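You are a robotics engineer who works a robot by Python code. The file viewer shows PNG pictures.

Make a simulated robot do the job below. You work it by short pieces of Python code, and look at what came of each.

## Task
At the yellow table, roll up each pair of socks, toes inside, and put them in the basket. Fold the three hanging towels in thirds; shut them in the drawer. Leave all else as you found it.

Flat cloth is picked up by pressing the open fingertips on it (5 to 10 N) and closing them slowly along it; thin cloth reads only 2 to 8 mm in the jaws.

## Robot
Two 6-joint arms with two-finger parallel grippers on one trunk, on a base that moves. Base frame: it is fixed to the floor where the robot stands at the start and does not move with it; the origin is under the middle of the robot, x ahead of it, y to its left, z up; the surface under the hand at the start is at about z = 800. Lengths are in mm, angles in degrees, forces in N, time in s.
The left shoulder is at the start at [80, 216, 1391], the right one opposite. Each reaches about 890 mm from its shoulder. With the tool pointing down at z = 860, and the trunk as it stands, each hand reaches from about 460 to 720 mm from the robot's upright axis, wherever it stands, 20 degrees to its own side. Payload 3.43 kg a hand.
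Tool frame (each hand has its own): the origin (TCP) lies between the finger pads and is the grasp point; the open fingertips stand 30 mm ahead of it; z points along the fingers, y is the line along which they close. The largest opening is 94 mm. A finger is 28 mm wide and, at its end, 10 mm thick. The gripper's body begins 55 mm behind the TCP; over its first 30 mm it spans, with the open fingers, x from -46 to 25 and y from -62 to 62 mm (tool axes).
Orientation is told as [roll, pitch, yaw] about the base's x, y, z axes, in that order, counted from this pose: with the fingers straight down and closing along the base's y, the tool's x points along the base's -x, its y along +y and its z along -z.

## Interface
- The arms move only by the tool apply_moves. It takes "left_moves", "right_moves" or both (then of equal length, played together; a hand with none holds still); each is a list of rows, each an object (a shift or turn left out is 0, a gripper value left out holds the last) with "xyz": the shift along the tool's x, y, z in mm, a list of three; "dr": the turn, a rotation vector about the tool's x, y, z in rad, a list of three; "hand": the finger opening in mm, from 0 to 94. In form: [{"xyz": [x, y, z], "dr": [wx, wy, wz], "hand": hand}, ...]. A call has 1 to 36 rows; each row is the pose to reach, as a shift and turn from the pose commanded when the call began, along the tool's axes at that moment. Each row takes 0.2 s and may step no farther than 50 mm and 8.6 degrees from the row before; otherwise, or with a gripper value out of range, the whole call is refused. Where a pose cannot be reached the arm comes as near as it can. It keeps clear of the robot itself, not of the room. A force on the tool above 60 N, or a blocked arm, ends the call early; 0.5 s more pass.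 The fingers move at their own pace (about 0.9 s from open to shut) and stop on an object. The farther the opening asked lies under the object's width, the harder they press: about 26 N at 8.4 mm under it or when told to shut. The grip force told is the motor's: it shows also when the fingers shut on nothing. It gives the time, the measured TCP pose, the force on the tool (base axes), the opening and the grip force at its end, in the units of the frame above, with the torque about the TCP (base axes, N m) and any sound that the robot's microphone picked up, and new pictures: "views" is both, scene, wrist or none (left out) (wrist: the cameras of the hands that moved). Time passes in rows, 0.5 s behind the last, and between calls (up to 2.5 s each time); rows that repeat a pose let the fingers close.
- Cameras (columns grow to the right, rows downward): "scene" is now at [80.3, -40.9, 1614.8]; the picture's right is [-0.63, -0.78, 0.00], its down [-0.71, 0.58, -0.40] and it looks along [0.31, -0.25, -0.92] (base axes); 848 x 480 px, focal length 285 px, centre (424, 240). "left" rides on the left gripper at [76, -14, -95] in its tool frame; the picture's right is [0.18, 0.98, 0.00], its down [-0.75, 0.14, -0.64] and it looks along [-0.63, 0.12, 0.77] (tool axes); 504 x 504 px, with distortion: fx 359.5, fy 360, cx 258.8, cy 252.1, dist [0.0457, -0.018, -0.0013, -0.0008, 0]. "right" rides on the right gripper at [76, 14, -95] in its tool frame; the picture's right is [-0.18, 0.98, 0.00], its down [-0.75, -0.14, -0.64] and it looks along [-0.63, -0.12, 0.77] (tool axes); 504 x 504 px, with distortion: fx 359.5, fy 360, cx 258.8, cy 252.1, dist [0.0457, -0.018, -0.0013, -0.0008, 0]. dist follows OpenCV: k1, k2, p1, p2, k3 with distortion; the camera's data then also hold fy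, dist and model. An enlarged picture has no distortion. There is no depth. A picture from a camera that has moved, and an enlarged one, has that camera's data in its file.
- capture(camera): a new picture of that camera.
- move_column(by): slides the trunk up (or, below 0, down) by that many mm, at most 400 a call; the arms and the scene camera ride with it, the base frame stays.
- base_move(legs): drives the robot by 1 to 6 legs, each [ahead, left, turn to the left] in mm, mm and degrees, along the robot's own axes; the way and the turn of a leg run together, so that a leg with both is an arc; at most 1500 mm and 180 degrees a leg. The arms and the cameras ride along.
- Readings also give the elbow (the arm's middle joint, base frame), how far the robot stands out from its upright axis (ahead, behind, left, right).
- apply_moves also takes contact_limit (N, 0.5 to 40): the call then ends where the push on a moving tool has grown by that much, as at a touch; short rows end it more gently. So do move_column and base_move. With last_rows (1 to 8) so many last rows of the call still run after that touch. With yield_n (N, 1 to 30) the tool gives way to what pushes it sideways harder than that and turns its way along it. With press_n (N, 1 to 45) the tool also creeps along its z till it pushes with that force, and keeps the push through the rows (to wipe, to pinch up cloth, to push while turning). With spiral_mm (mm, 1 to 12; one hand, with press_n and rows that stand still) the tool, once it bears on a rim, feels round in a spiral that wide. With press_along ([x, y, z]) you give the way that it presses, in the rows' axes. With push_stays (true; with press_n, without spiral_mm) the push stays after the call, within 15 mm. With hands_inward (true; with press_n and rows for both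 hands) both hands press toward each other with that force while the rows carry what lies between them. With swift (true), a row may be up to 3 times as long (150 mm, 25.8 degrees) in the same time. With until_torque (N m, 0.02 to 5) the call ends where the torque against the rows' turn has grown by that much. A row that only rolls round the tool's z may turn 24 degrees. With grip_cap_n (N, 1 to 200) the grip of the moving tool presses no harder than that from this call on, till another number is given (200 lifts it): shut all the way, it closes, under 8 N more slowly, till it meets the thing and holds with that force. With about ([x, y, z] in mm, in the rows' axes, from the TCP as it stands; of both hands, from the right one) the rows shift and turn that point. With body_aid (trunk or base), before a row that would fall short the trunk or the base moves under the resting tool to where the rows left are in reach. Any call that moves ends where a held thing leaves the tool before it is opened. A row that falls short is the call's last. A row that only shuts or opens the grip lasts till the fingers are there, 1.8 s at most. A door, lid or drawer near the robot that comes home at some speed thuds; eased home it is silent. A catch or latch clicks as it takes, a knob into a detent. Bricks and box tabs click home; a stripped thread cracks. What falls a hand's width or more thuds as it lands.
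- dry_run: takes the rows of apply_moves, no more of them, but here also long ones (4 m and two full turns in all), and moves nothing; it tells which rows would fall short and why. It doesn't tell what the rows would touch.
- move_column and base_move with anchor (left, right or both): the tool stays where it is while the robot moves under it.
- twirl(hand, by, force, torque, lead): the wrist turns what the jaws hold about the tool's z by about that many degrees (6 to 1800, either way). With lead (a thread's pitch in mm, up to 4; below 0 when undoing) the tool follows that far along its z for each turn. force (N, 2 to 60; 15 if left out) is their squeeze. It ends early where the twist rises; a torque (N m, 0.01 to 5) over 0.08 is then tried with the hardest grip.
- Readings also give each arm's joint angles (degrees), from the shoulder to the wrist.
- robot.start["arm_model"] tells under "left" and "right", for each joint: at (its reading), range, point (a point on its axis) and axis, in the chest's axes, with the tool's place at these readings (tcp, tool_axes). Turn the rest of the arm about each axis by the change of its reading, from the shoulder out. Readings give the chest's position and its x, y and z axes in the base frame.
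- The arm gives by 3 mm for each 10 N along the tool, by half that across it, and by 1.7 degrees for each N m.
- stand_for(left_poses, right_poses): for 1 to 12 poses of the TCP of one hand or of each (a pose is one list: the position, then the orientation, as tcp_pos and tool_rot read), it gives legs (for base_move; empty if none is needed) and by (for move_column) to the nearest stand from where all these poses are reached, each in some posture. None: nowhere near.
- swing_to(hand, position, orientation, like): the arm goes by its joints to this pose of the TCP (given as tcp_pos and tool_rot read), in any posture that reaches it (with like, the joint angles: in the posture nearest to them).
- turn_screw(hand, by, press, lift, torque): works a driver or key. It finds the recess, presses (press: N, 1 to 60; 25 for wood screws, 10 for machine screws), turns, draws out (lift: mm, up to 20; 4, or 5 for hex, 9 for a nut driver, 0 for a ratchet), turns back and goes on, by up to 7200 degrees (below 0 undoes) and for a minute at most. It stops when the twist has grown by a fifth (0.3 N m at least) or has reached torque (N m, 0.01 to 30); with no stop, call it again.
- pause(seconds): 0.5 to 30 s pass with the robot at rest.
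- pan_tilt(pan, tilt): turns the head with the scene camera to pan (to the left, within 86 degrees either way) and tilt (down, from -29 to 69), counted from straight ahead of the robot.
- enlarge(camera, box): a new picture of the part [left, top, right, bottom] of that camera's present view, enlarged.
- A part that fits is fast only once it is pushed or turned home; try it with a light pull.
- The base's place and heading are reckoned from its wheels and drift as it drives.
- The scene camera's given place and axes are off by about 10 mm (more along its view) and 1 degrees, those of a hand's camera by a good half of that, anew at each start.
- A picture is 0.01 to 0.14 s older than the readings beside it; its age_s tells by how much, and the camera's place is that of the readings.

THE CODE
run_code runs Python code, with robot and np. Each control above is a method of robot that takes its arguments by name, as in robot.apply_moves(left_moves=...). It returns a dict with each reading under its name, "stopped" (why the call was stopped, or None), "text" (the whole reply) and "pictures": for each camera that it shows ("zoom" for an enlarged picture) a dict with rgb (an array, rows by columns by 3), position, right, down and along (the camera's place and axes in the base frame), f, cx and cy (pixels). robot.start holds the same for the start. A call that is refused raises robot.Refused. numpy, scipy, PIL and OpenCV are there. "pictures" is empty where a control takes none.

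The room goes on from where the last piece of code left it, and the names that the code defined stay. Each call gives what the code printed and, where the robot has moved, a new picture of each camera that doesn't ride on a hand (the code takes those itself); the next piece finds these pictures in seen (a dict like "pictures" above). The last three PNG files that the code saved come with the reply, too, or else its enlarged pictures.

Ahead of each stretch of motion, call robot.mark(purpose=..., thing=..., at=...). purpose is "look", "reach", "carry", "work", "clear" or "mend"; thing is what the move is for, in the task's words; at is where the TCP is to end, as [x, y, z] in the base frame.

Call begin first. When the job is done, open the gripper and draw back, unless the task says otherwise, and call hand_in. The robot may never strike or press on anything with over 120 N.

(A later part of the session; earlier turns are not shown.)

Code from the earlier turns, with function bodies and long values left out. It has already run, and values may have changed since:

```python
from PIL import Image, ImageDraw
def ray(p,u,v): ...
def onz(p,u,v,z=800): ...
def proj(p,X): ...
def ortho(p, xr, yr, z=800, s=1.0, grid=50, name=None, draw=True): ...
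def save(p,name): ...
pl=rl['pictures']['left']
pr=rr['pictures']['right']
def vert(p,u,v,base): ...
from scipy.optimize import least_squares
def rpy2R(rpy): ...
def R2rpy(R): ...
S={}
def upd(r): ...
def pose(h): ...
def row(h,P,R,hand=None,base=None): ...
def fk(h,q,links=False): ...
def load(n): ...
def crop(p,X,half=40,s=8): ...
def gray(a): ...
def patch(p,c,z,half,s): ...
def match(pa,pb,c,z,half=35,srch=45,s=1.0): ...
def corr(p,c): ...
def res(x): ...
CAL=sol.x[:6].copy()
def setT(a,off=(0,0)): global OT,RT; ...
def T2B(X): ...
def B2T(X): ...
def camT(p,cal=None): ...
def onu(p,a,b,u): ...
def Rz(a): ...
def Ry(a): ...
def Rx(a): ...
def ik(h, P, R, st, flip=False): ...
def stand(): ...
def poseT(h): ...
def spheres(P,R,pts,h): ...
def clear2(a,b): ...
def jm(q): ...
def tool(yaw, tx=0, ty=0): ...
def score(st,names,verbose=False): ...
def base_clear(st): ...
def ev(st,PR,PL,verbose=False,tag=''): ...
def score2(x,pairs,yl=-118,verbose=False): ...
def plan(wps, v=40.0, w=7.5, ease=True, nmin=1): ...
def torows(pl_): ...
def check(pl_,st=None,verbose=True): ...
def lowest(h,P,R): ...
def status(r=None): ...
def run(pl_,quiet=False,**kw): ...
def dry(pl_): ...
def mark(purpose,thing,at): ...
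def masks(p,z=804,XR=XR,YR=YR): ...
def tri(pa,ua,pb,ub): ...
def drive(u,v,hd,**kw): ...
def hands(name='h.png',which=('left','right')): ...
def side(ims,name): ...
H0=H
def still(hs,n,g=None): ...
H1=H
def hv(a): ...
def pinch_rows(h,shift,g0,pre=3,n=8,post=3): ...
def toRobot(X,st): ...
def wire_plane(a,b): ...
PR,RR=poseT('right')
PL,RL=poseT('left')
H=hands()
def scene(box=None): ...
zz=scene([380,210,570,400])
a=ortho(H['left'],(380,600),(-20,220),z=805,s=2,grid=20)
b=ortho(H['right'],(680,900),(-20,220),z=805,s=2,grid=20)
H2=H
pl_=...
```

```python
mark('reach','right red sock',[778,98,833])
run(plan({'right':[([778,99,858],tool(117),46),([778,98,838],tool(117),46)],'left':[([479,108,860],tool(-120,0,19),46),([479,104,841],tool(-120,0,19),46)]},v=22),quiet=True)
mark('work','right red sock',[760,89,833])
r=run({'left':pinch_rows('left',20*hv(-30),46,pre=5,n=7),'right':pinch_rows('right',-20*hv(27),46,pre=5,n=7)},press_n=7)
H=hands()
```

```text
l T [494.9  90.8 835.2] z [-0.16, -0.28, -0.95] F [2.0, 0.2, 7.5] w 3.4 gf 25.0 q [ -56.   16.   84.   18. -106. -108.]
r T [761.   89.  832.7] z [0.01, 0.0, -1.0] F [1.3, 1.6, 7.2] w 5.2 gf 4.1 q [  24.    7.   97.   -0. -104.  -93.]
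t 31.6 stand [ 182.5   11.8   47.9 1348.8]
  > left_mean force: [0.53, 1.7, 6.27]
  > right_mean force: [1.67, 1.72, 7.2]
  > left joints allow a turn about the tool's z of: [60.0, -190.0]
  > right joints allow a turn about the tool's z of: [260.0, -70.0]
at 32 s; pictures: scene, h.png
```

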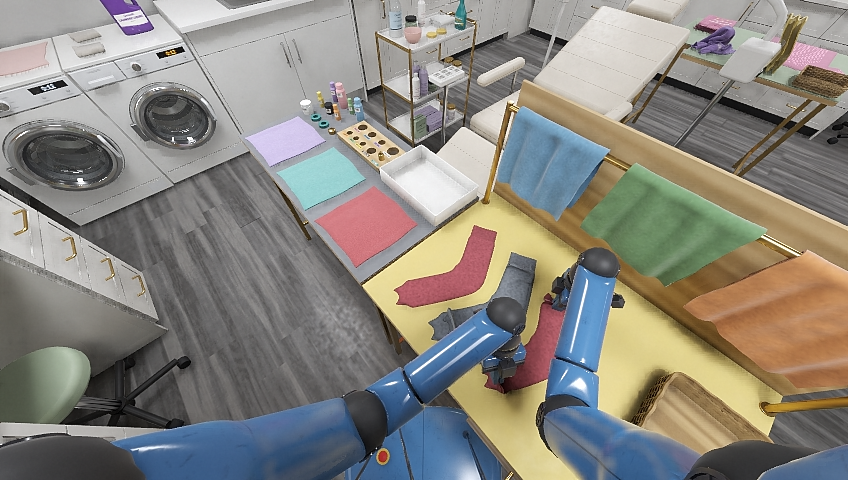

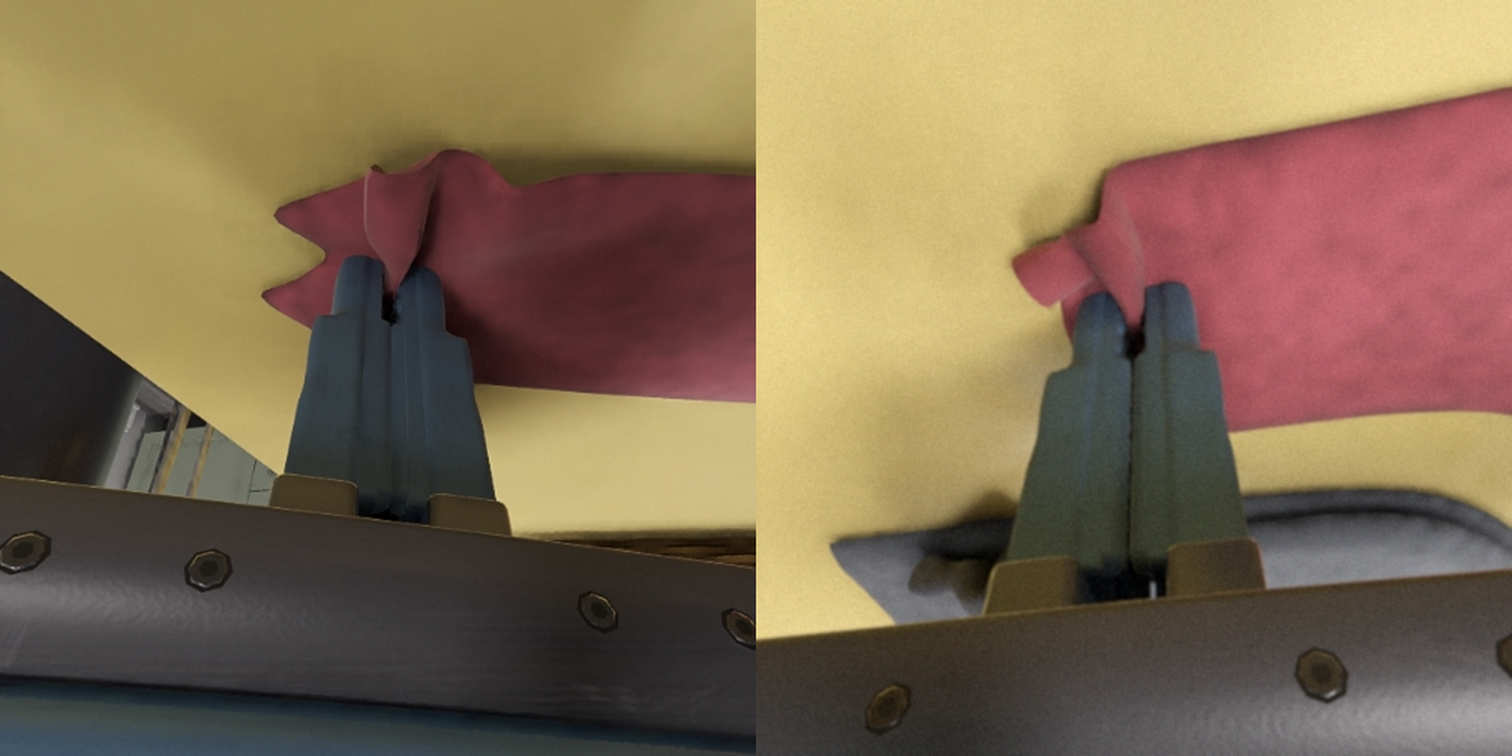

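```python
PR,_=poseT('right');PL,_=poseT('left')
mark('carry','right red sock',[766,375,841])
pl_=plan({'right':[(PR+[0,4,28],tool(117,-3,0),0),(PR+[1,65,130],tool(117,-20,10),0),([763,270,962],tool(117,-20,10),0),([765,338,918],tool(117,-14,5),0),([766,365,866],tool(117,-6,0),0),([766,375,843],tool(117,-3,0),0)],
          'left':[(PL+[0,8,28],tool(-120,3,19),0),(PL+[0,75,128],tool(-120,20,14),0),([497,275,962],tool(-120,18,12),0),([498,343,918],tool(-120,10,12),0),([499,371,866],tool(-120,2,12),0),([499,381,844],tool(-120,0,12),0)]},v=28)
check(pl_); d=robot.dry_run(**torows(pl_))['text']; print(d[:300])
if d.startswith('every'):
    run(pl_); H=hands()
    zz=scene([380,210,570,400]); ortho(zz,(380,900),(150,520),z=808,s=1.6,name='o.png')
```

```text
left rows 17 joint margins [ 51.  77.  33. 139.  -5.  29.] slack 108 elbow low 945 body low 892
right rows 17 joint margins [ 83.  72.  28. 154.   5.  79.] slack 37 elbow low 937 body low 894
arm-arm 41
left hand would fall short: row 8, 9, 10, 11, 12, 13, 14 (row 8: joint 5 at its end (1 is at the shoulder); short by 9.0 mm and 1.0 degrees; another posture of the arm reaches the last pose; with body_aid the robot looks for a place from which the rows are in reach)
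at 32 s; pictures: scene
```

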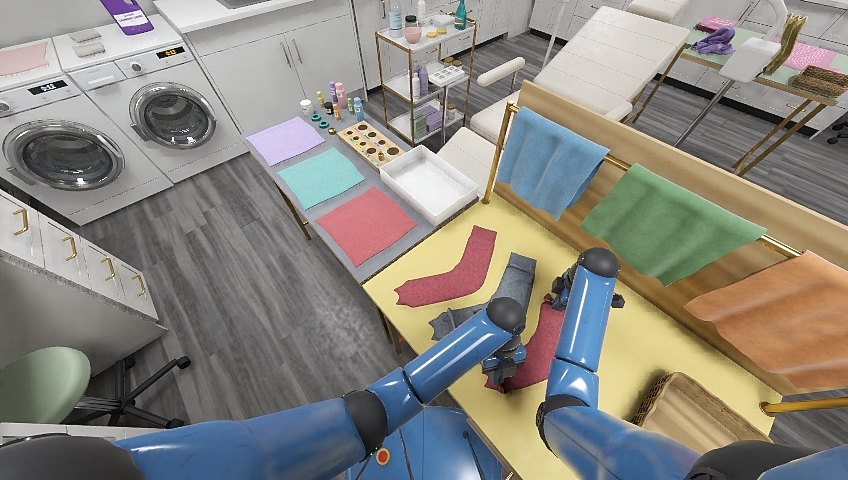

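```python
pl_=plan({'right':[(PR+[0,4,28],tool(117,-3,0),0),(PR+[1,65,125],tool(117,-20,10),0),([763,270,957],tool(117,-20,10),0),([765,338,918],tool(117,-14,5),0),([766,365,866],tool(117,-6,0),0),([766,375,843],tool(117,-3,0),0)],
          'left':[(PL+[0,8,28],tool(-120,5,17),0),(PL+[0,75,122],tool(-120,21,7),0),([497,275,955],tool(-120,21,2),0),([498,343,916],tool(-120,15,2),0),([499,371,866],tool(-120,6,3),0),([499,381,843],tool(-120,0,3),0)]},v=28)
check(pl_); d=robot.dry_run(**torows(pl_))['text']; print(d[:300])
if d.startswith('every'):
    run(pl_); H=hands()
    zz=scene([380,210,570,400]); ortho(zz,(380,900),(150,520),z=808,s=1.6,name='o.png')
```

```text
left rows 17 joint margins [ 51.  74.  30. 146.   3.  30.] slack 131 elbow low 940 body low 892
right rows 17 joint margins [ 83.  72.  28. 154.   6.  79.] slack 37 elbow low 937 body low 894
arm-arm 40
every row is in reach
l T [498.7 380.8 841.1] z [-0.03, -0.05, -1.0] F [0.9, -0.4, 1.5] w 3.4 gf 24.3 q [ -26.   17.   85.    2. -105. -142.]
r T [764.4 374.5 838.6] z [0.04, 0.02, -1.0] F [-0.7, 1.1, 0.3] w 3.4 gf 26.1 q [ -3.  38.  50.  -1. -86. -66.]
t 35.4 stand [ 183.8   11.8   47.9 1348.7]
  > left joints allow a turn about the tool's z of: [30.0, -310.0]
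  > right joints allow a turn about the tool's z of: [230.0, -100.0]
at 36 s; pictures: scene, h.png, o.png
```

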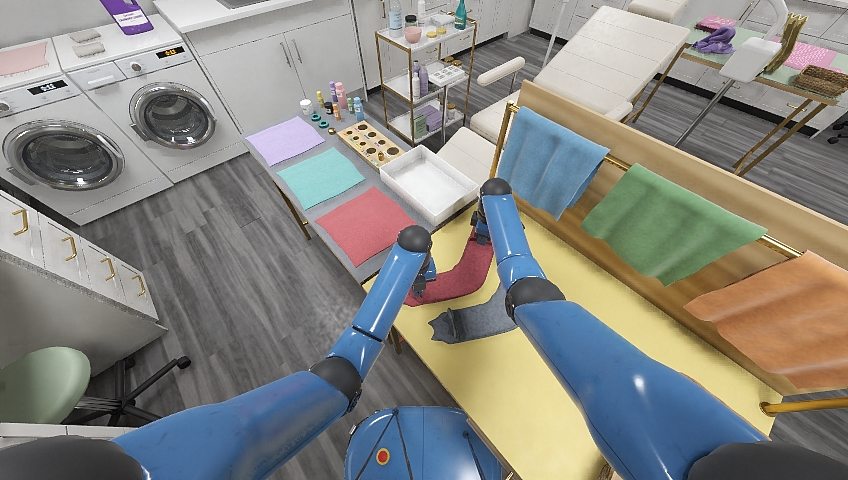

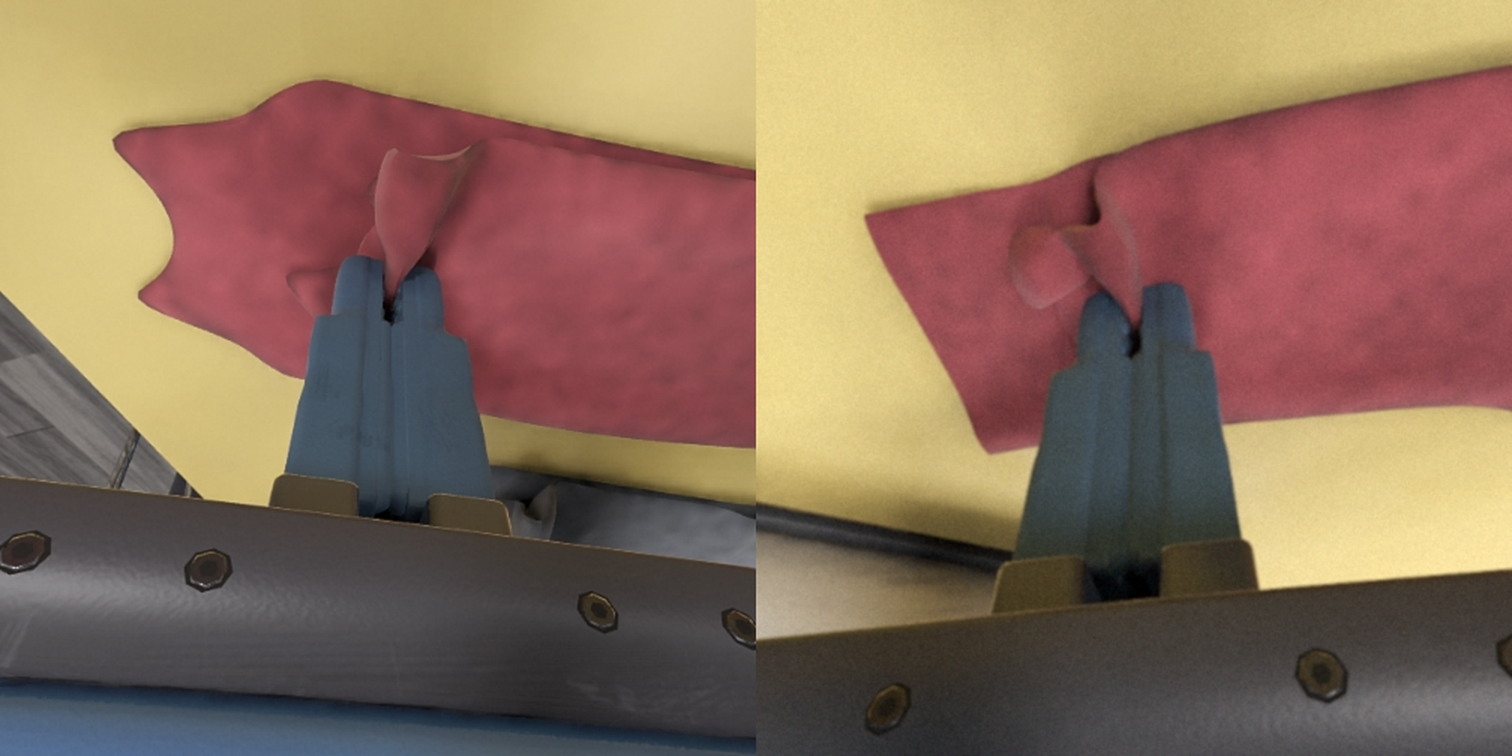

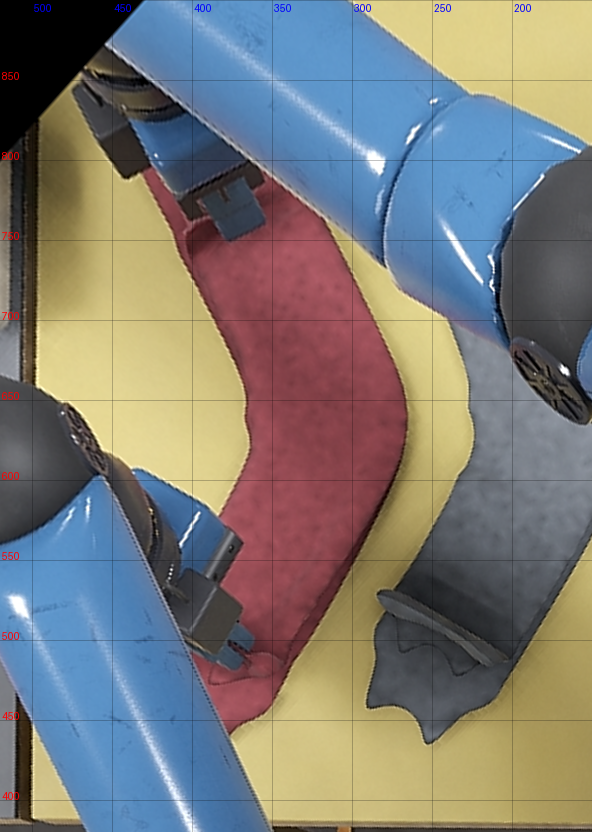

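```python
mark('clear','red socks',[785,385,870])
PR,RR=poseT('right');PL,RL=poseT('left')
seq=[(0,0)]*4+[(5,13),(9,21),(13,29),(17,37),(21,45),(24,51),(24,51)]
run({'right':[(PR+hv(27)*d,RR,g) for d,g in seq],'left':[(PL-hv(-30)*d,RL,g) for d,g in seq]},press_n=4)
H=hands()
```

```text
l T [477.2 392.7 837. ] z [-0.03, -0.04, -1.0] F [1.8, 1.6, 0.5] w 51.7 gf 0.3 q [ -23.   15.   88.    2. -105. -144.]
r T [785.4 384.8 835.8] z [0.04, 0.02, -1.0] F [-3.1, 0.8, 3.1] w 51.2 gf 0.4 q [ -2.  45.  37.  -1. -80. -67.]
t 38.2 stand [ 183.2   11.8   47.9 1348.7]
  > left joints allow a turn about the tool's z of: [20.0, -310.0]
  > right joints allow a turn about the tool's z of: [240.0, -100.0]
at 38 s; pictures: scene, h.png
```

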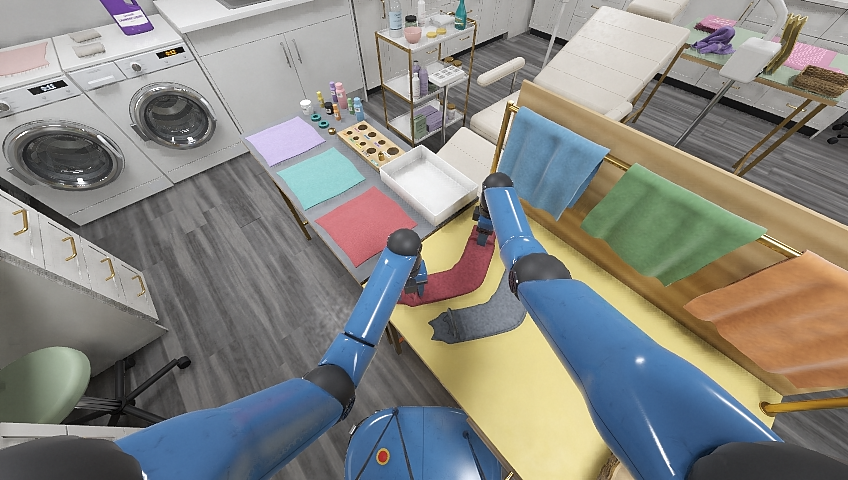

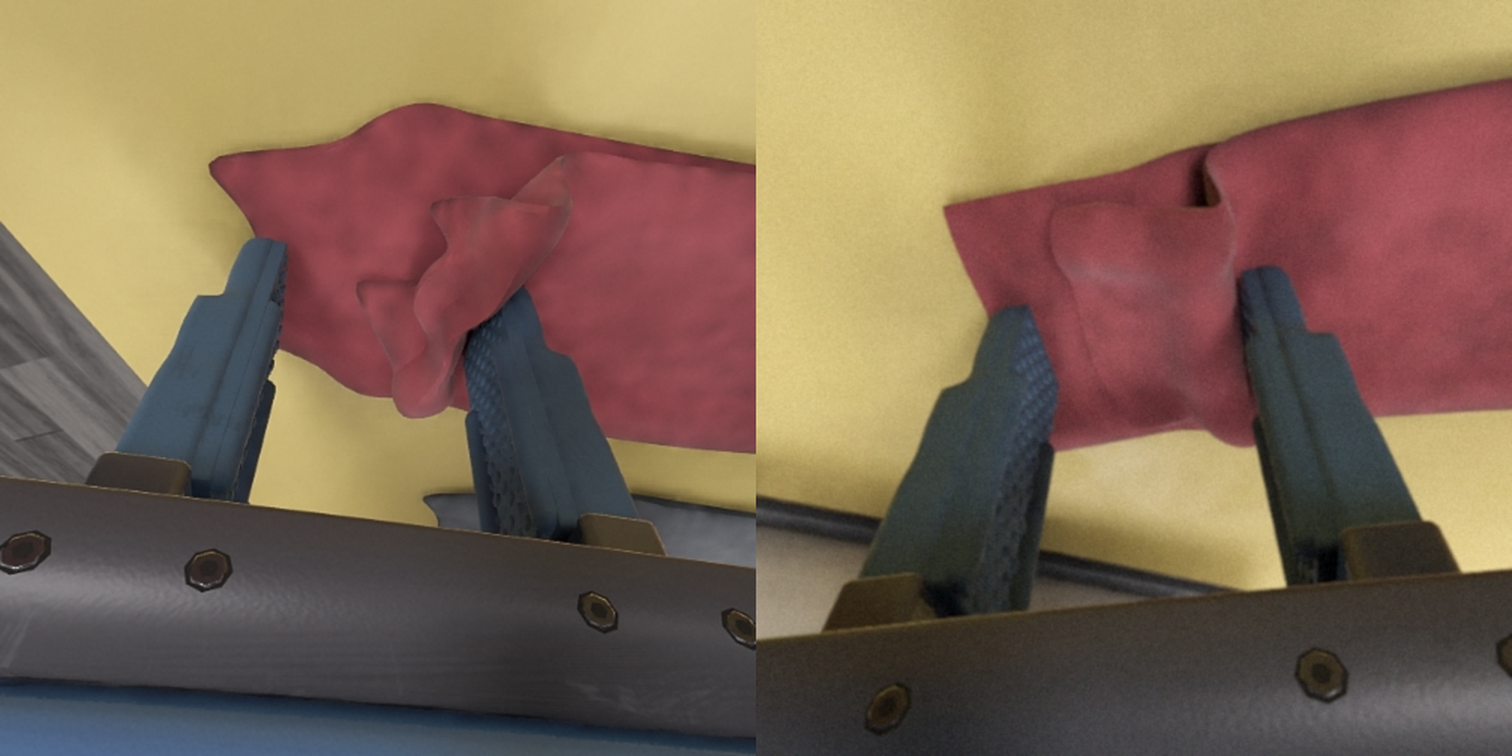

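```python
PR,RR=poseT('right');PL,RL=poseT('left')
mark('reach','red socks, toes',[479,391,835])
pl_=plan({'right':[(PR+[-6,-3,45],tool(115,-8,0),53),([640,370,890],tool(90,-4,0),58),([479,391,880],tool(60,-3,0),62)],
          'left':[(PL+[-4,4,42],tool(-118,3,0),53),([360,480,885],tool(-85,0,0),60),([255,560,885],tool(-55,0,0),60)]},v=40)
check(pl_); d=robot.dry_run(**torows(pl_))['text']; print(d[:300])
if d.startswith('every'):
    run(pl_); H=hands(which=('right',))
    zz=scene([380,210,570,400]); side([ortho(zz,(380,900),(100,520),z=808,s=1.5),ortho(H['right'],(400,600),(280,480),z=806,s=3.5,grid=20)],'o.png')
```

```text
left rows 11 joint margins [ 84.  72.  39. 162.   1.  29.] slack 159 elbow low 937 body low 911
right rows 11 joint margins [ 74.  83.  47. 160.   6. 106.] slack 33 elbow low 967 body low 908
arm-arm 146
every row is in reach
l T [255.5 560.4 885. ] z [0.0, 0.0, -1.0] F [0.3, -0.2, 1.6] w 58.7 gf 0.0 q [  15.    7.  107.    0. -114. -118.]
r T [479.3 391.  877. ] z [0.05, -0.02, -1.0] F [0.2, -0.2, 0.4] w 62.2 gf 0.1 q [ -34.   20.   87.   -3. -108.   20.]
t 41.0 stand [ 184.2   11.8   47.9 1348.7]
  > left joints allow a turn about the tool's z of: [50.0, -290.0]
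  > right joints allow a turn about the tool's z of: [150.0, -190.0]
at 41 s; pictures: scene, h.png, o.png
```

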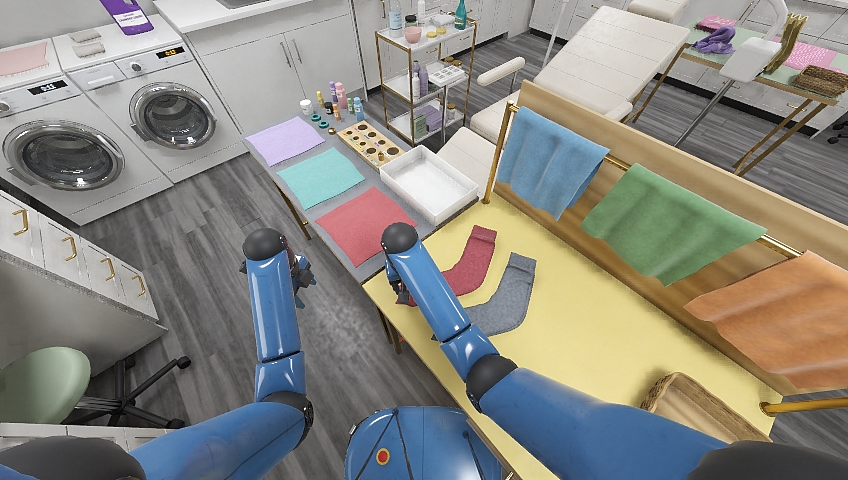

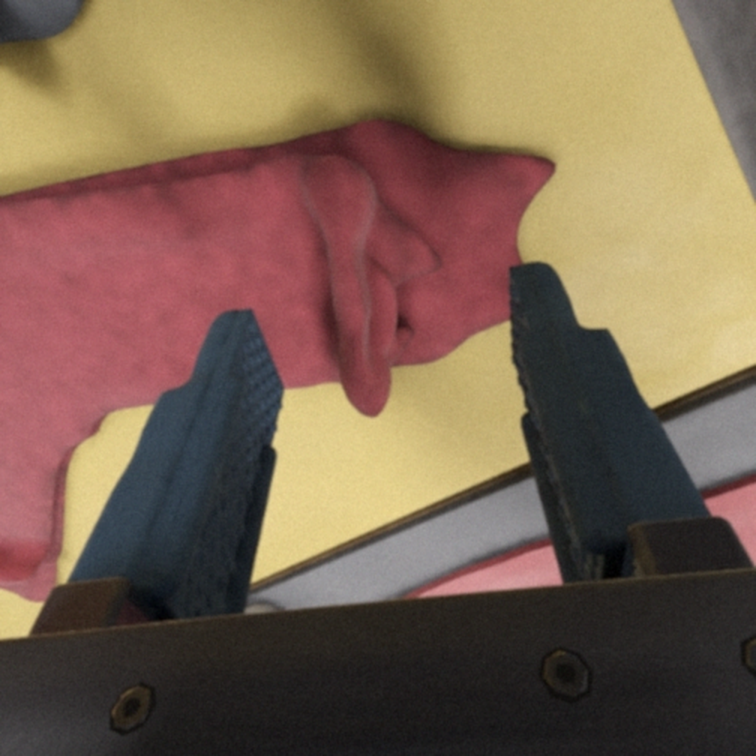

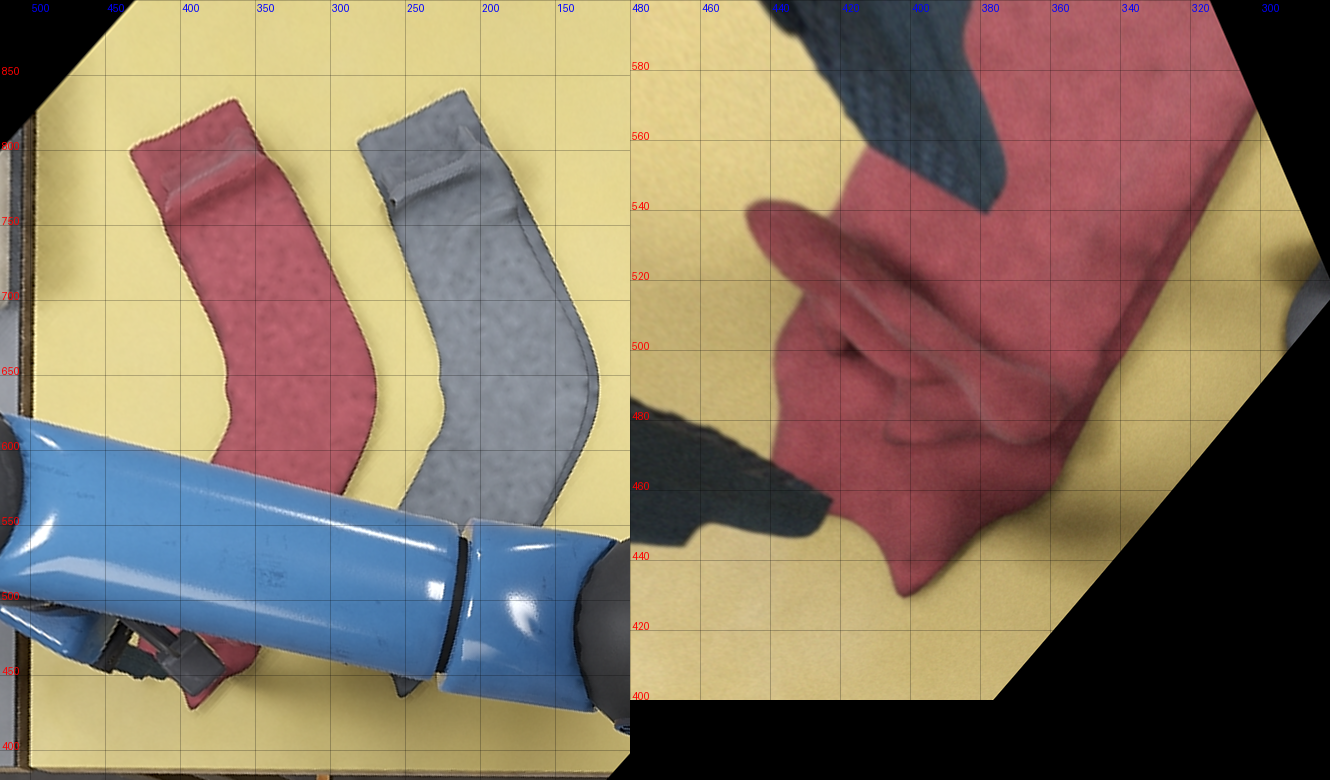

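```python
H3=H
def toolcam(h):
    s=1 if h=='left' else -1; p=pl if h=='left' else pr; P,R=(np.array(robot.start[h+'_tcp_pos']),rpy2R(robot.start[h+'_tool_rot']))
    q=dict(p); q['position']=R.T@(p['position']-P)
    for k in('right','down','along'): q[k]=R.T@p[k]
    return q
D={'right':dict(f=[(H0['right'],(222,146),(839,-70)),(H0['right'],(301,362),(805,-1)),(H1['right'],(171,192),(839,-70)),(H2['right'],(232,105),(828,77)),(H2['right'],(320,341),(795,147)),(H3['right'],(555,162),(427,390))],
     t=[((191,319),1,-47),((577,256),1,47),((271,306),1,-26),((487,270),1,26),((251,310),1,-31),((510,267),1,31),((230,397),-1,-47),((301,385),-1,-26),((284,390),-1,-31)]),
   'left':dict(f=[(H0['left'],(234,80),(456,0)),(H0['left'],(236,216),(433,-40)),(H1['left'],(201,177),(456,0)),(H2['left'],(277,192),(444,138)),(H2['left'],(283,298),(423,98))],
     t=[((199,228),1,-47),((567,296),1,47),((533,372),-1,47),((287,245),1,-26),((493,282),1,26),((465,360),-1,26)])}
HC={}
for h in D:
    tc=toolcam(h)
    def res(x):
        r=[]
        for p,uv,X in D[h]['f']: r+=list((onz(corr(p,x),uv[0]/1.5-.5,uv[1]/1.5-.5,804)[:2]-X)/3)
        for uv,sx,y in D[h]['t']: r+=list((proj(corr(tc,x),[sx*x[6],y+np.sign(y)*x[8],x[7]])-(np.array(uv)/1.5-.5))/1.5)
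        return np.array(r+list(x[:3]/6)+list(x[3:6]/0.7)+[(x[6]-13)/1.5,(x[7]-29.5)/1,x[8]/1])
    o=least_squares(res,[0,0,0,0,0,0,13,30,0]); HC[h]=o.x[:6]; print(h,o.x.round(2).tolist(),np.abs(o.fun).max().round(1))
def hands(name='h.png',which=('left','right')):
    out={h:camT(robot.capture(camera=h)['pictures'][h],HC[h]) for h in which}
    im=np.hstack([out[h]['rgb'] for h in which]); Image.fromarray(im).resize((int(im.shape[1]*1.5),756),Image.LANCZOS).save(name); return out
q=corr(H3['right'],HC['right'])
def sl(X,O,a): d=np.array(X)[:2]-np.array(O)[:2]; return np.array([d@hv(a)[:2],d@hv(a+90)[:2]]).round(0)
for nm,uv,z in(('horn',(555,162),804),('concave',(517,240),804),('bunch front R',(303,180),810),('bunch front M',(330,290),810),('bunch front L',(343,380),810),('edge R',(150,168),804),('edge L',(200,397),806)):
    X=onz(q,uv[0]/1.5,uv[1]/1.5,z); print(nm,X,sl(X,(479,391),-30))
```

```text
right [1.99, -4.5, 4.23, 0.9, -0.14, -0.15, 13.41, 30.33, 1.22] 2.4
left [0.03, -1.92, 2.38, -0.45, 0.37, -0.54, 12.85, 29.09, 0.0] 1.4
horn [425.9 397.6 804. ] [-49. -21.]
concave [446.3 411.  804. ] [-38.   1.]
bunch front R [482.3 354.8 810. ] [ 21. -30.]
bunch front M [501.4 385.  810. ] [22.  6.]
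bunch front L [524.7 415.5 810. ] [27. 44.]
edge R [517.4 324.7 804. ] [ 66. -38.]
edge L [579.1 388.8 806. ] [88. 48.]
at 41 s; pictures: none, as the robot has not moved
```

```python
run(plan({'right':[([480.5,393.5,840],tool(60,-3,0),58)]},v=22),quiet=True)
mark('work','red socks, toes',[500,382,835])
r=run({'right':pinch_rows('right',23*hv(-30),58,pre=4,n=8)},press_n=6)
H=hands(which=('right',))
```

```text
l T [255.  560.2 885. ] z [0.0, 0.0, -1.0] F [0.1, -0.3, 1.5] w 58.7 gf 0.0 q [  15.    7.  107.    0. -114. -118.]
r T [500.7 382.6 833.9] z [0.04, -0.02, -1.0] F [-2.4, 2.0, 5.4] w 6.9 gf 7.7 q [ -30.   19.   82.   -2. -101.   18.]
t 45.4 stand [ 183.3   11.9   47.9 1348.7]
  > left_mean force: [0.2, -0.31, 1.49]
  > right_mean force: [-2.49, 1.65, 5.21]
  > right joints allow a turn about the tool's z of: [150.0, -190.0]
at 45 s; pictures: scene, h.png
```

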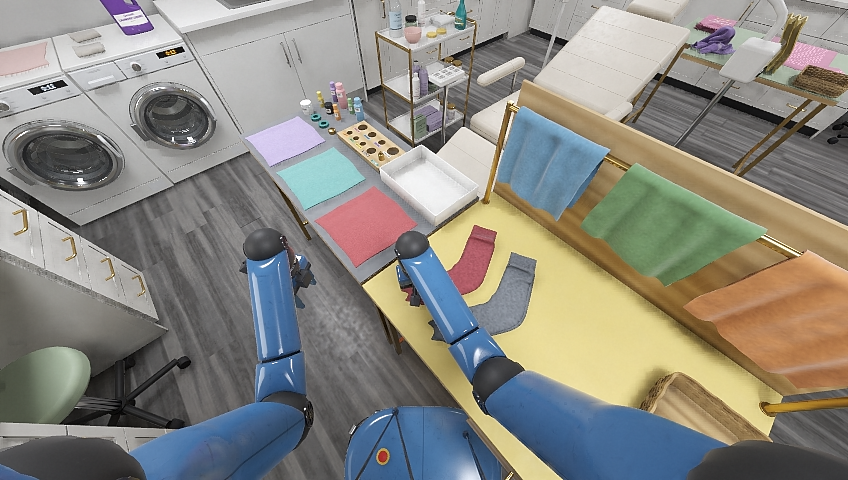

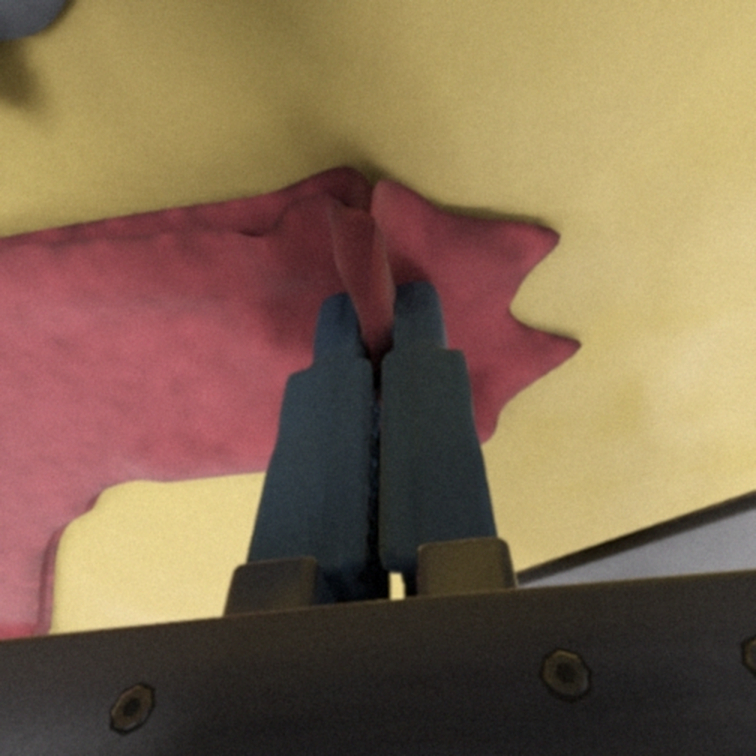

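```python
def Fpose(F,a,lean,ty=0):
    R=tool(a+90,lean,ty); return np.array(F,float)-30*R[:,2],R
def tipF(h='right'):
    P,R=poseT(h); return P+30*R[:,2]
F0=tipF(); print(F0)
pl_=plan({'right':[(*Fpose(F0+[0,0,14],-30,3),0),(*Fpose(F0+hv(-30)*6+[0,0,32],-30,25),0)]},v=15)
check(pl_); run(pl_); H=hands(which=('right',)); zz=scene([370,230,490,350])
```

```text
[501.9 381.9 803.9]
right rows 5 joint margins [ 78.  81.  58. 139.  13. 155.] slack 128 elbow low 953 body low 886
arm-arm 176
l T [255.4 560.3 885. ] z [0.0, 0.0, -1.0] F [-0.1, 0.3, 1.8] w 58.7 gf 0.1 q [  15.    7.  107.    0. -114. -118.]
r T [518.5 372.2 861.3] z [-0.36, 0.21, -0.91] F [-1.0, 0.5, 1.9] w 6.6 gf 7.1 q [ -16.   15.   88.   25. -101.   10.]
t 46.8 stand [ 184.    12.    47.9 1348.6]
  > right joints allow a turn about the tool's z of: [160.0, -180.0]
at 47 s; pictures: scene, h.png
```

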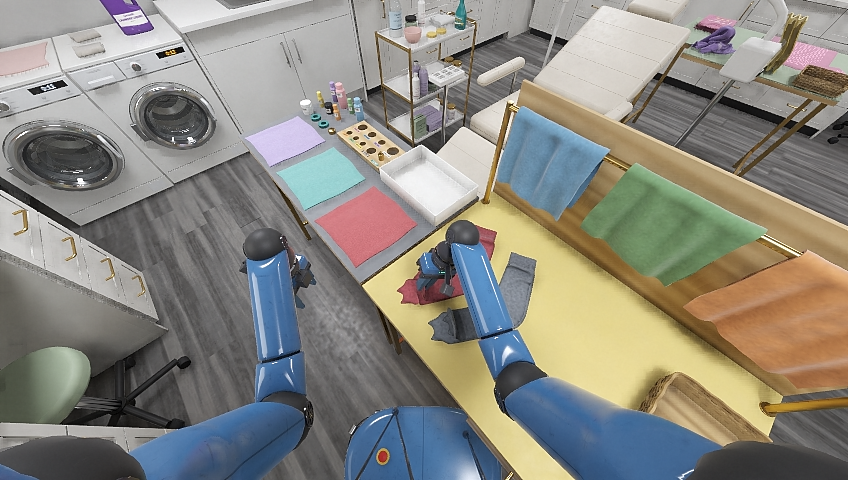

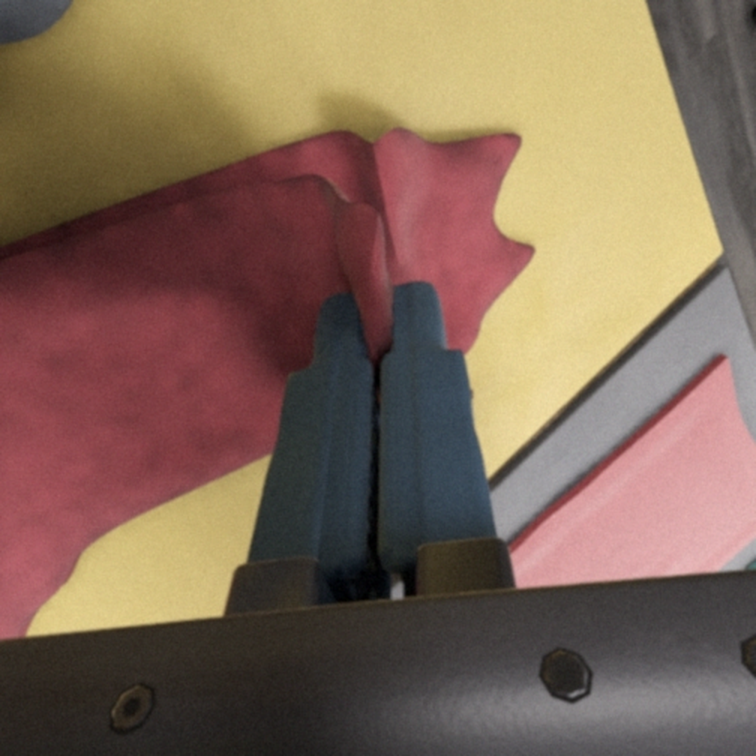

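```python
Fa=F0+hv(-30)*16; Fa[2]=825
pl_=plan({'right':[(*Fpose(Fa+[0,0,6]-hv(-30)*4,-30,45),0),(*Fpose(Fa,-30,58),0)]},v=15)
check(pl_); run(pl_); H=hands(which=('right',)); zz=scene([370,230,490,350])
```

```text
right rows 6 joint margins [ 93.  81.  59. 107.  15. 163.] slack 79 elbow low 952 body low 817
arm-arm 232
l T [255.4 560.3 884.9] z [0.0, 0.0, -1.0] F [0.0, 0.1, 1.8] w 58.7 gf 0.1 q [  15.    7.  107.    0. -114. -118.]
r T [537.8 361.1 841.1] z [-0.73, 0.43, -0.53] F [-1.4, -0.1, 3.2] w 6.4 gf 6.7 q [ -2.  17.  69.  57. -96. -10.]
t 48.4 stand [ 183.9   12.2   47.9 1348.6]
  > right joints allow a turn about the tool's z of: [180.0, -160.0]
at 48 s; pictures: scene, h.png
```

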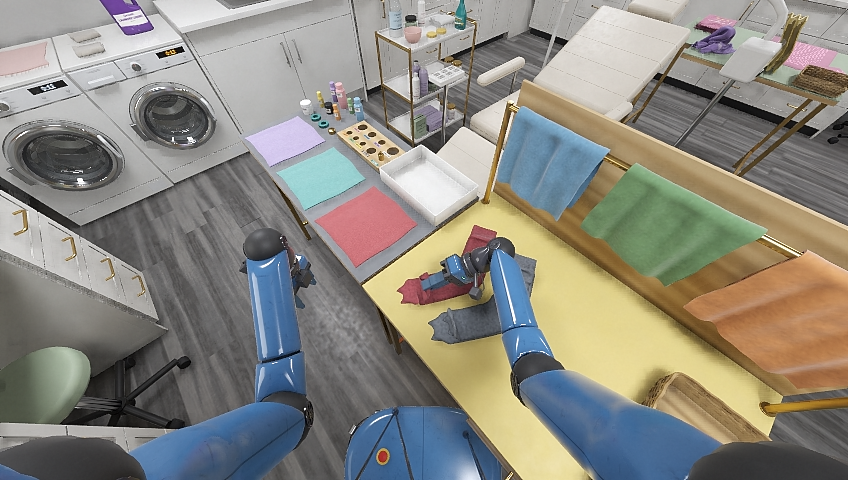

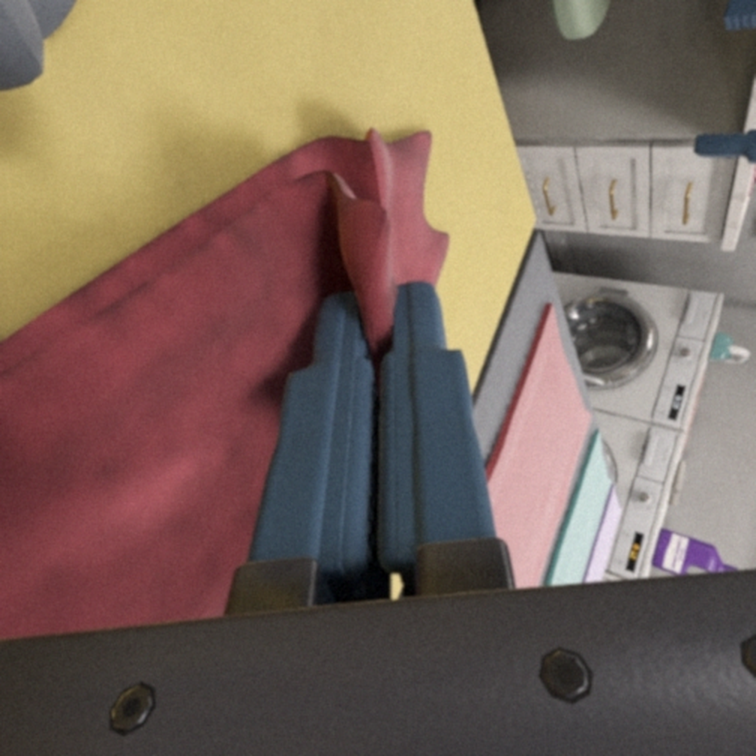

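```python
P,R=poseT('right'); y=R[:,1]; z=R[:,2]
mark('reach','red socks, lower toe',[470,398,833])
run({'right':[(P+y*4,R,14),(P+y*9,R,24),(P+y*9,R,24)]},quiet=True)
P,R=poseT('right')
pl_=plan({'right':[(P-z*30,R,26),(*Fpose([515,375,872],-30,28),36),(*Fpose([478,393,855],-30,0),46)]},v=25,w=8.3)
check(pl_); run(pl_); H=hands(which=('right',)); zz=scene([370,230,490,350])
```

```text
right rows 10 joint margins [ 75.  81.  53. 107.   6. 152.] slack 88 elbow low 953 body low 830
arm-arm 147
l T [255.4 560.4 884.8] z [0.0, 0.0, -1.0] F [-1.6, -0.2, 0.1] w 58.7 gf 0.0 q [  15.    7.  107.   -0. -114. -118.]
r T [478.6 392.6 885.1] z [0.0, -0.0, -1.0] F [0.6, 0.9, 1.0] w 44.5 gf 0.0 q [ -32.   20.   88.   -0. -109.   20.]
t 52.0 stand [ 183.8   12.2   47.9 1348.6]
  > right joints allow a turn about the tool's z of: [150.0, -190.0]
at 52 s; pictures: scene, h.png
```

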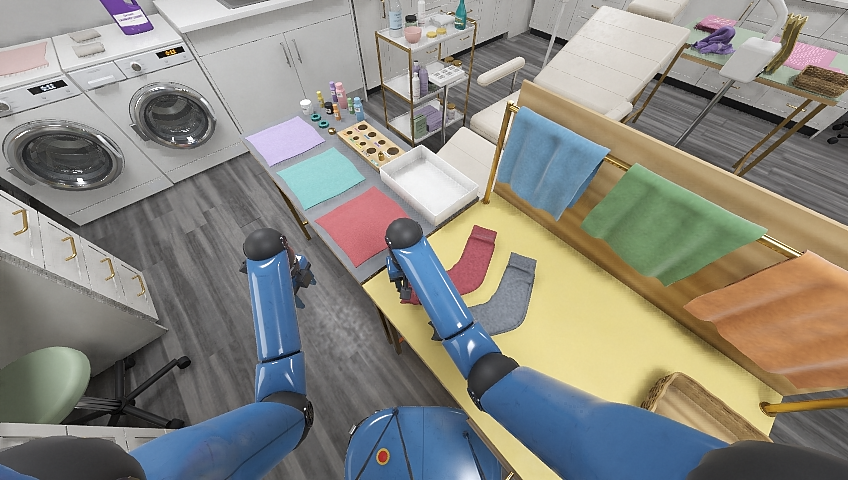

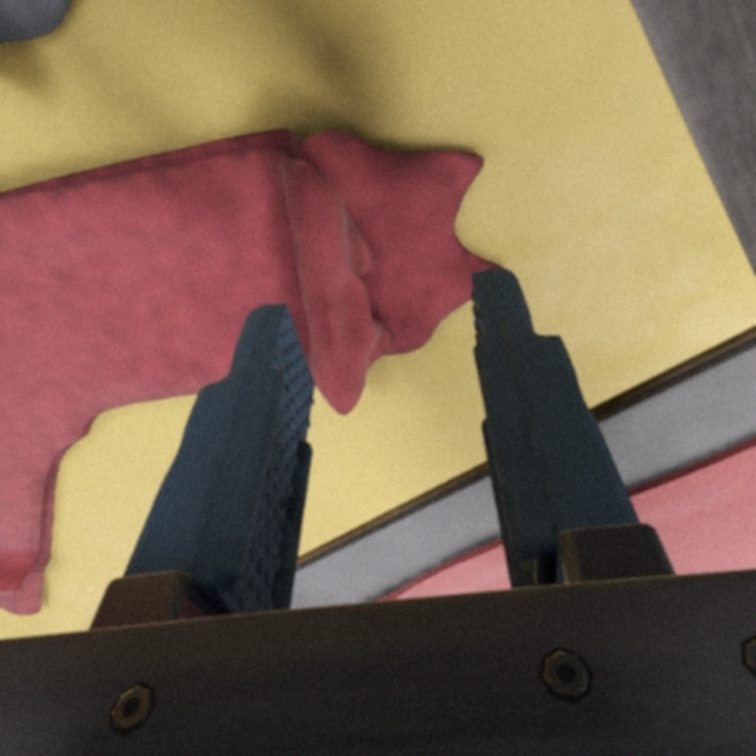

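```python
def hzoom(h,box): return camT(robot.enlarge(camera=h,box=box)['pictures']['zoom'],HC[h])
zq=hzoom('right',[140,70,360,290])
Image.fromarray(zq['rgb']).resize((1008,1008),Image.LANCZOS).save('z.png')
q=H['right']
for nm,uv,z in(('horn',(483,157),804),('concave',(455,230),804),('bunch front R',(280,160),808),('bunch front M',(296,270),808),('bunch rear M',(372,268),808),('bunch top L',(345,413),830),('edge R',(150,160),804),('edge L',(180,397),806)):
    X=onz(q,uv[0]/1.5,uv[1]/1.5,z); print(nm,X,sl(X,(479,391),-30))
```

```text
horn [437.  390.2 804. ] [-36. -22.]
concave [456.7 403.1 804. ] [-25.  -1.]
bunch front R [482.3 350.8 808. ] [ 23. -33.]
bunch front M [504.9 378.1 808. ] [29.  2.]
bunch rear M [484.9 394.1 808. ] [4. 6.]
bunch top L [522.2 422.3 830. ] [22. 49.]
edge R [513.5 326.2 804. ] [ 62. -39.]
edge L [583.5 387.4 806. ] [92. 49.]
at 52 s; pictures: z.png
```

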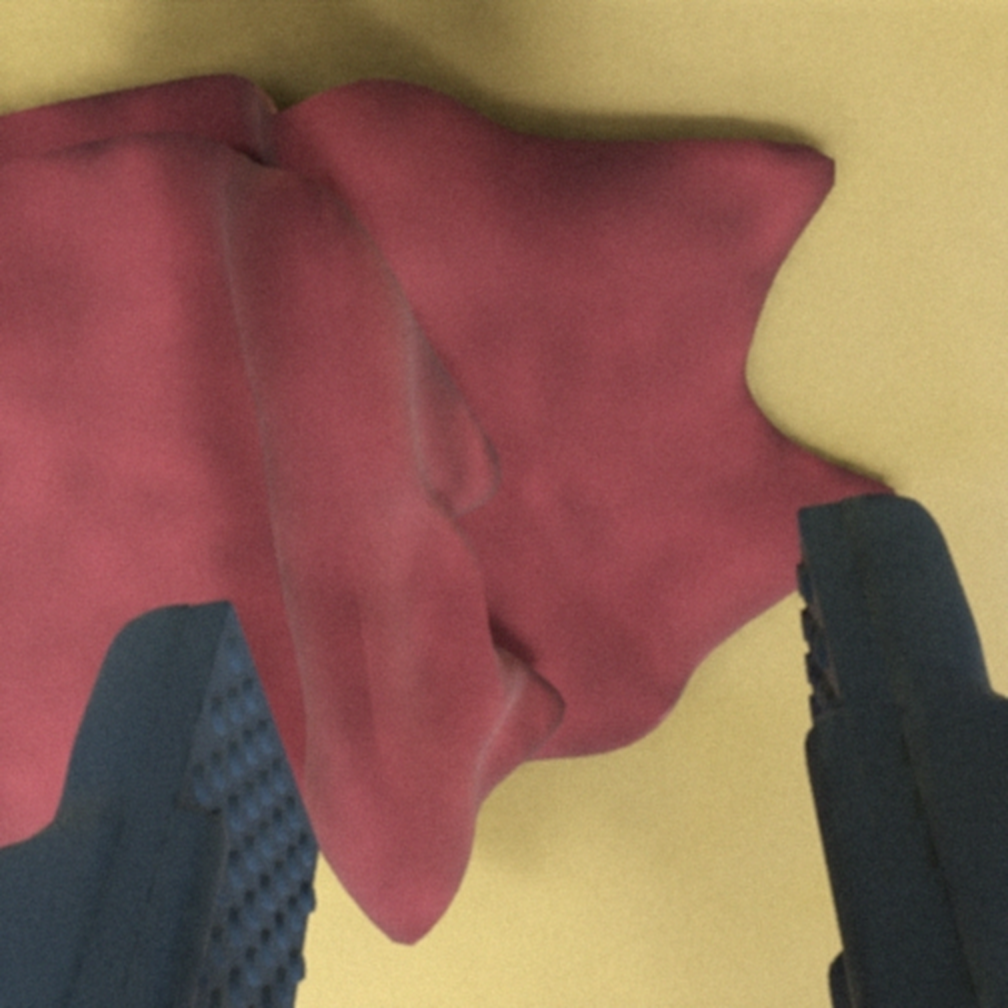

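```python
def LS(O,a,s,l,z): X=np.array([O[0],O[1],0.])+hv(a)*s+hv(a+90)*l; X[2]=z; return X
O=(479,391)
run(plan({'right':[(*Fpose(LS(O,-30,0,3,838),-30,-3),72),(*Fpose(LS(O,-30,0,3,808),-30,-4.2),72)]},v=20),quiet=True)
mark('work','red socks, toes',LS(O,-30,30,3,833))
F=tipF(); L=[(*Fpose(F,-30,-4.2),72)]*4
for g,ln in((64,-4.4),(56,-4.8),(48,-5.2),(40,-5.8),(32,-6.5),(24,-7.5),(16,-8.5),(0,-9)):
    L.append((*Fpose(F+hv(-30)*(72-max(g,10))/2,-30,ln),g))
L+=[L[-1]]*3
r=run({'right':L},press_n=6); print(tipF())
H=hands(which=('right',))
```

```text
l T [254.9 560.2 885. ] z [0.0, 0.0, -1.0] F [-1.6, -0.1, 0.0] w 58.7 gf 0.1 q [  15.    7.  107.    0. -114. -118.]
r T [502.3 381.6 832.7] z [0.15, -0.07, -0.99] F [-1.6, 1.1, 5.3] w 7.8 gf 25.6 q [ -33.   20.   80.   -9. -102.   19.]
t 56.5 stand [ 183.2   11.9   47.9 1348.7]
  > left_mean force: [-1.51, -0.11, 0.01]
  > right_mean force: [-1.62, 1.31, 5.07]
  > right joints allow a turn about the tool's z of: [150.0, -190.0]
[506.7 379.3 803.1]
at 57 s; pictures: scene, h.png
```

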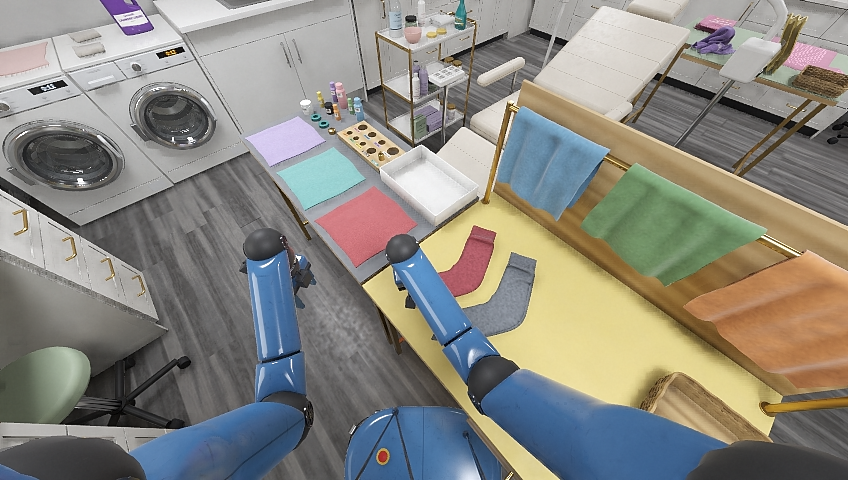

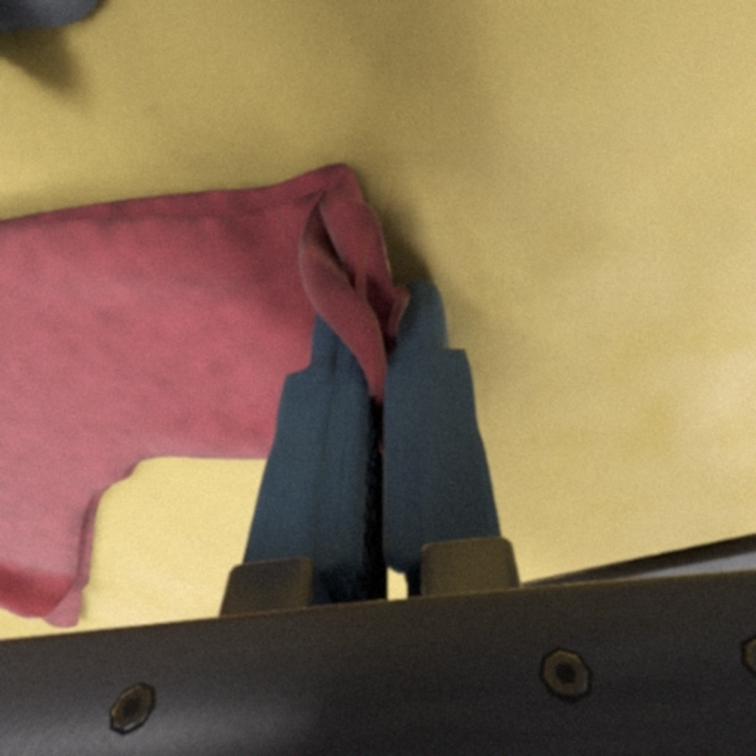

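```python
F0=tipF(); O=F0[:2].copy()
pl_=plan({'right':[(*Fpose(LS(O,-30,2,0,818),-30,-3),0),(*Fpose(LS(O,-30,16,0,843),-30,20),0),(*Fpose(LS(O,-30,45,0,843),-30,44),0),(*Fpose(LS(O,-30,66,0,826),-30,58),0)]},v=16)
check(pl_); run(pl_); H=hands(which=('right',)); zz=scene([380,230,500,350])
```

```text
right rows 11 joint margins [ 76.  81.  56. 108.  11. 154.] slack 70 elbow low 953 body low 818
arm-arm 173
l T [255.3 560.3 884.9] z [0.0, 0.0, -1.0] F [0.7, -1.1, 1.3] w 58.7 gf 0.0 q [  15.    7.  107.    0. -114. -118.]
r T [586.9 332.6 839.5] z [-0.73, 0.43, -0.53] F [-0.5, -1.3, 2.1] w 7.4 gf 24.7 q [   5.   19.   65.   56. -101.  -14.]
t 59.3 stand [ 183.7   12.1   47.9 1348.7]
  > right joints allow a turn about the tool's z of: [180.0, -150.0]
at 59 s; pictures: scene, h.png
```

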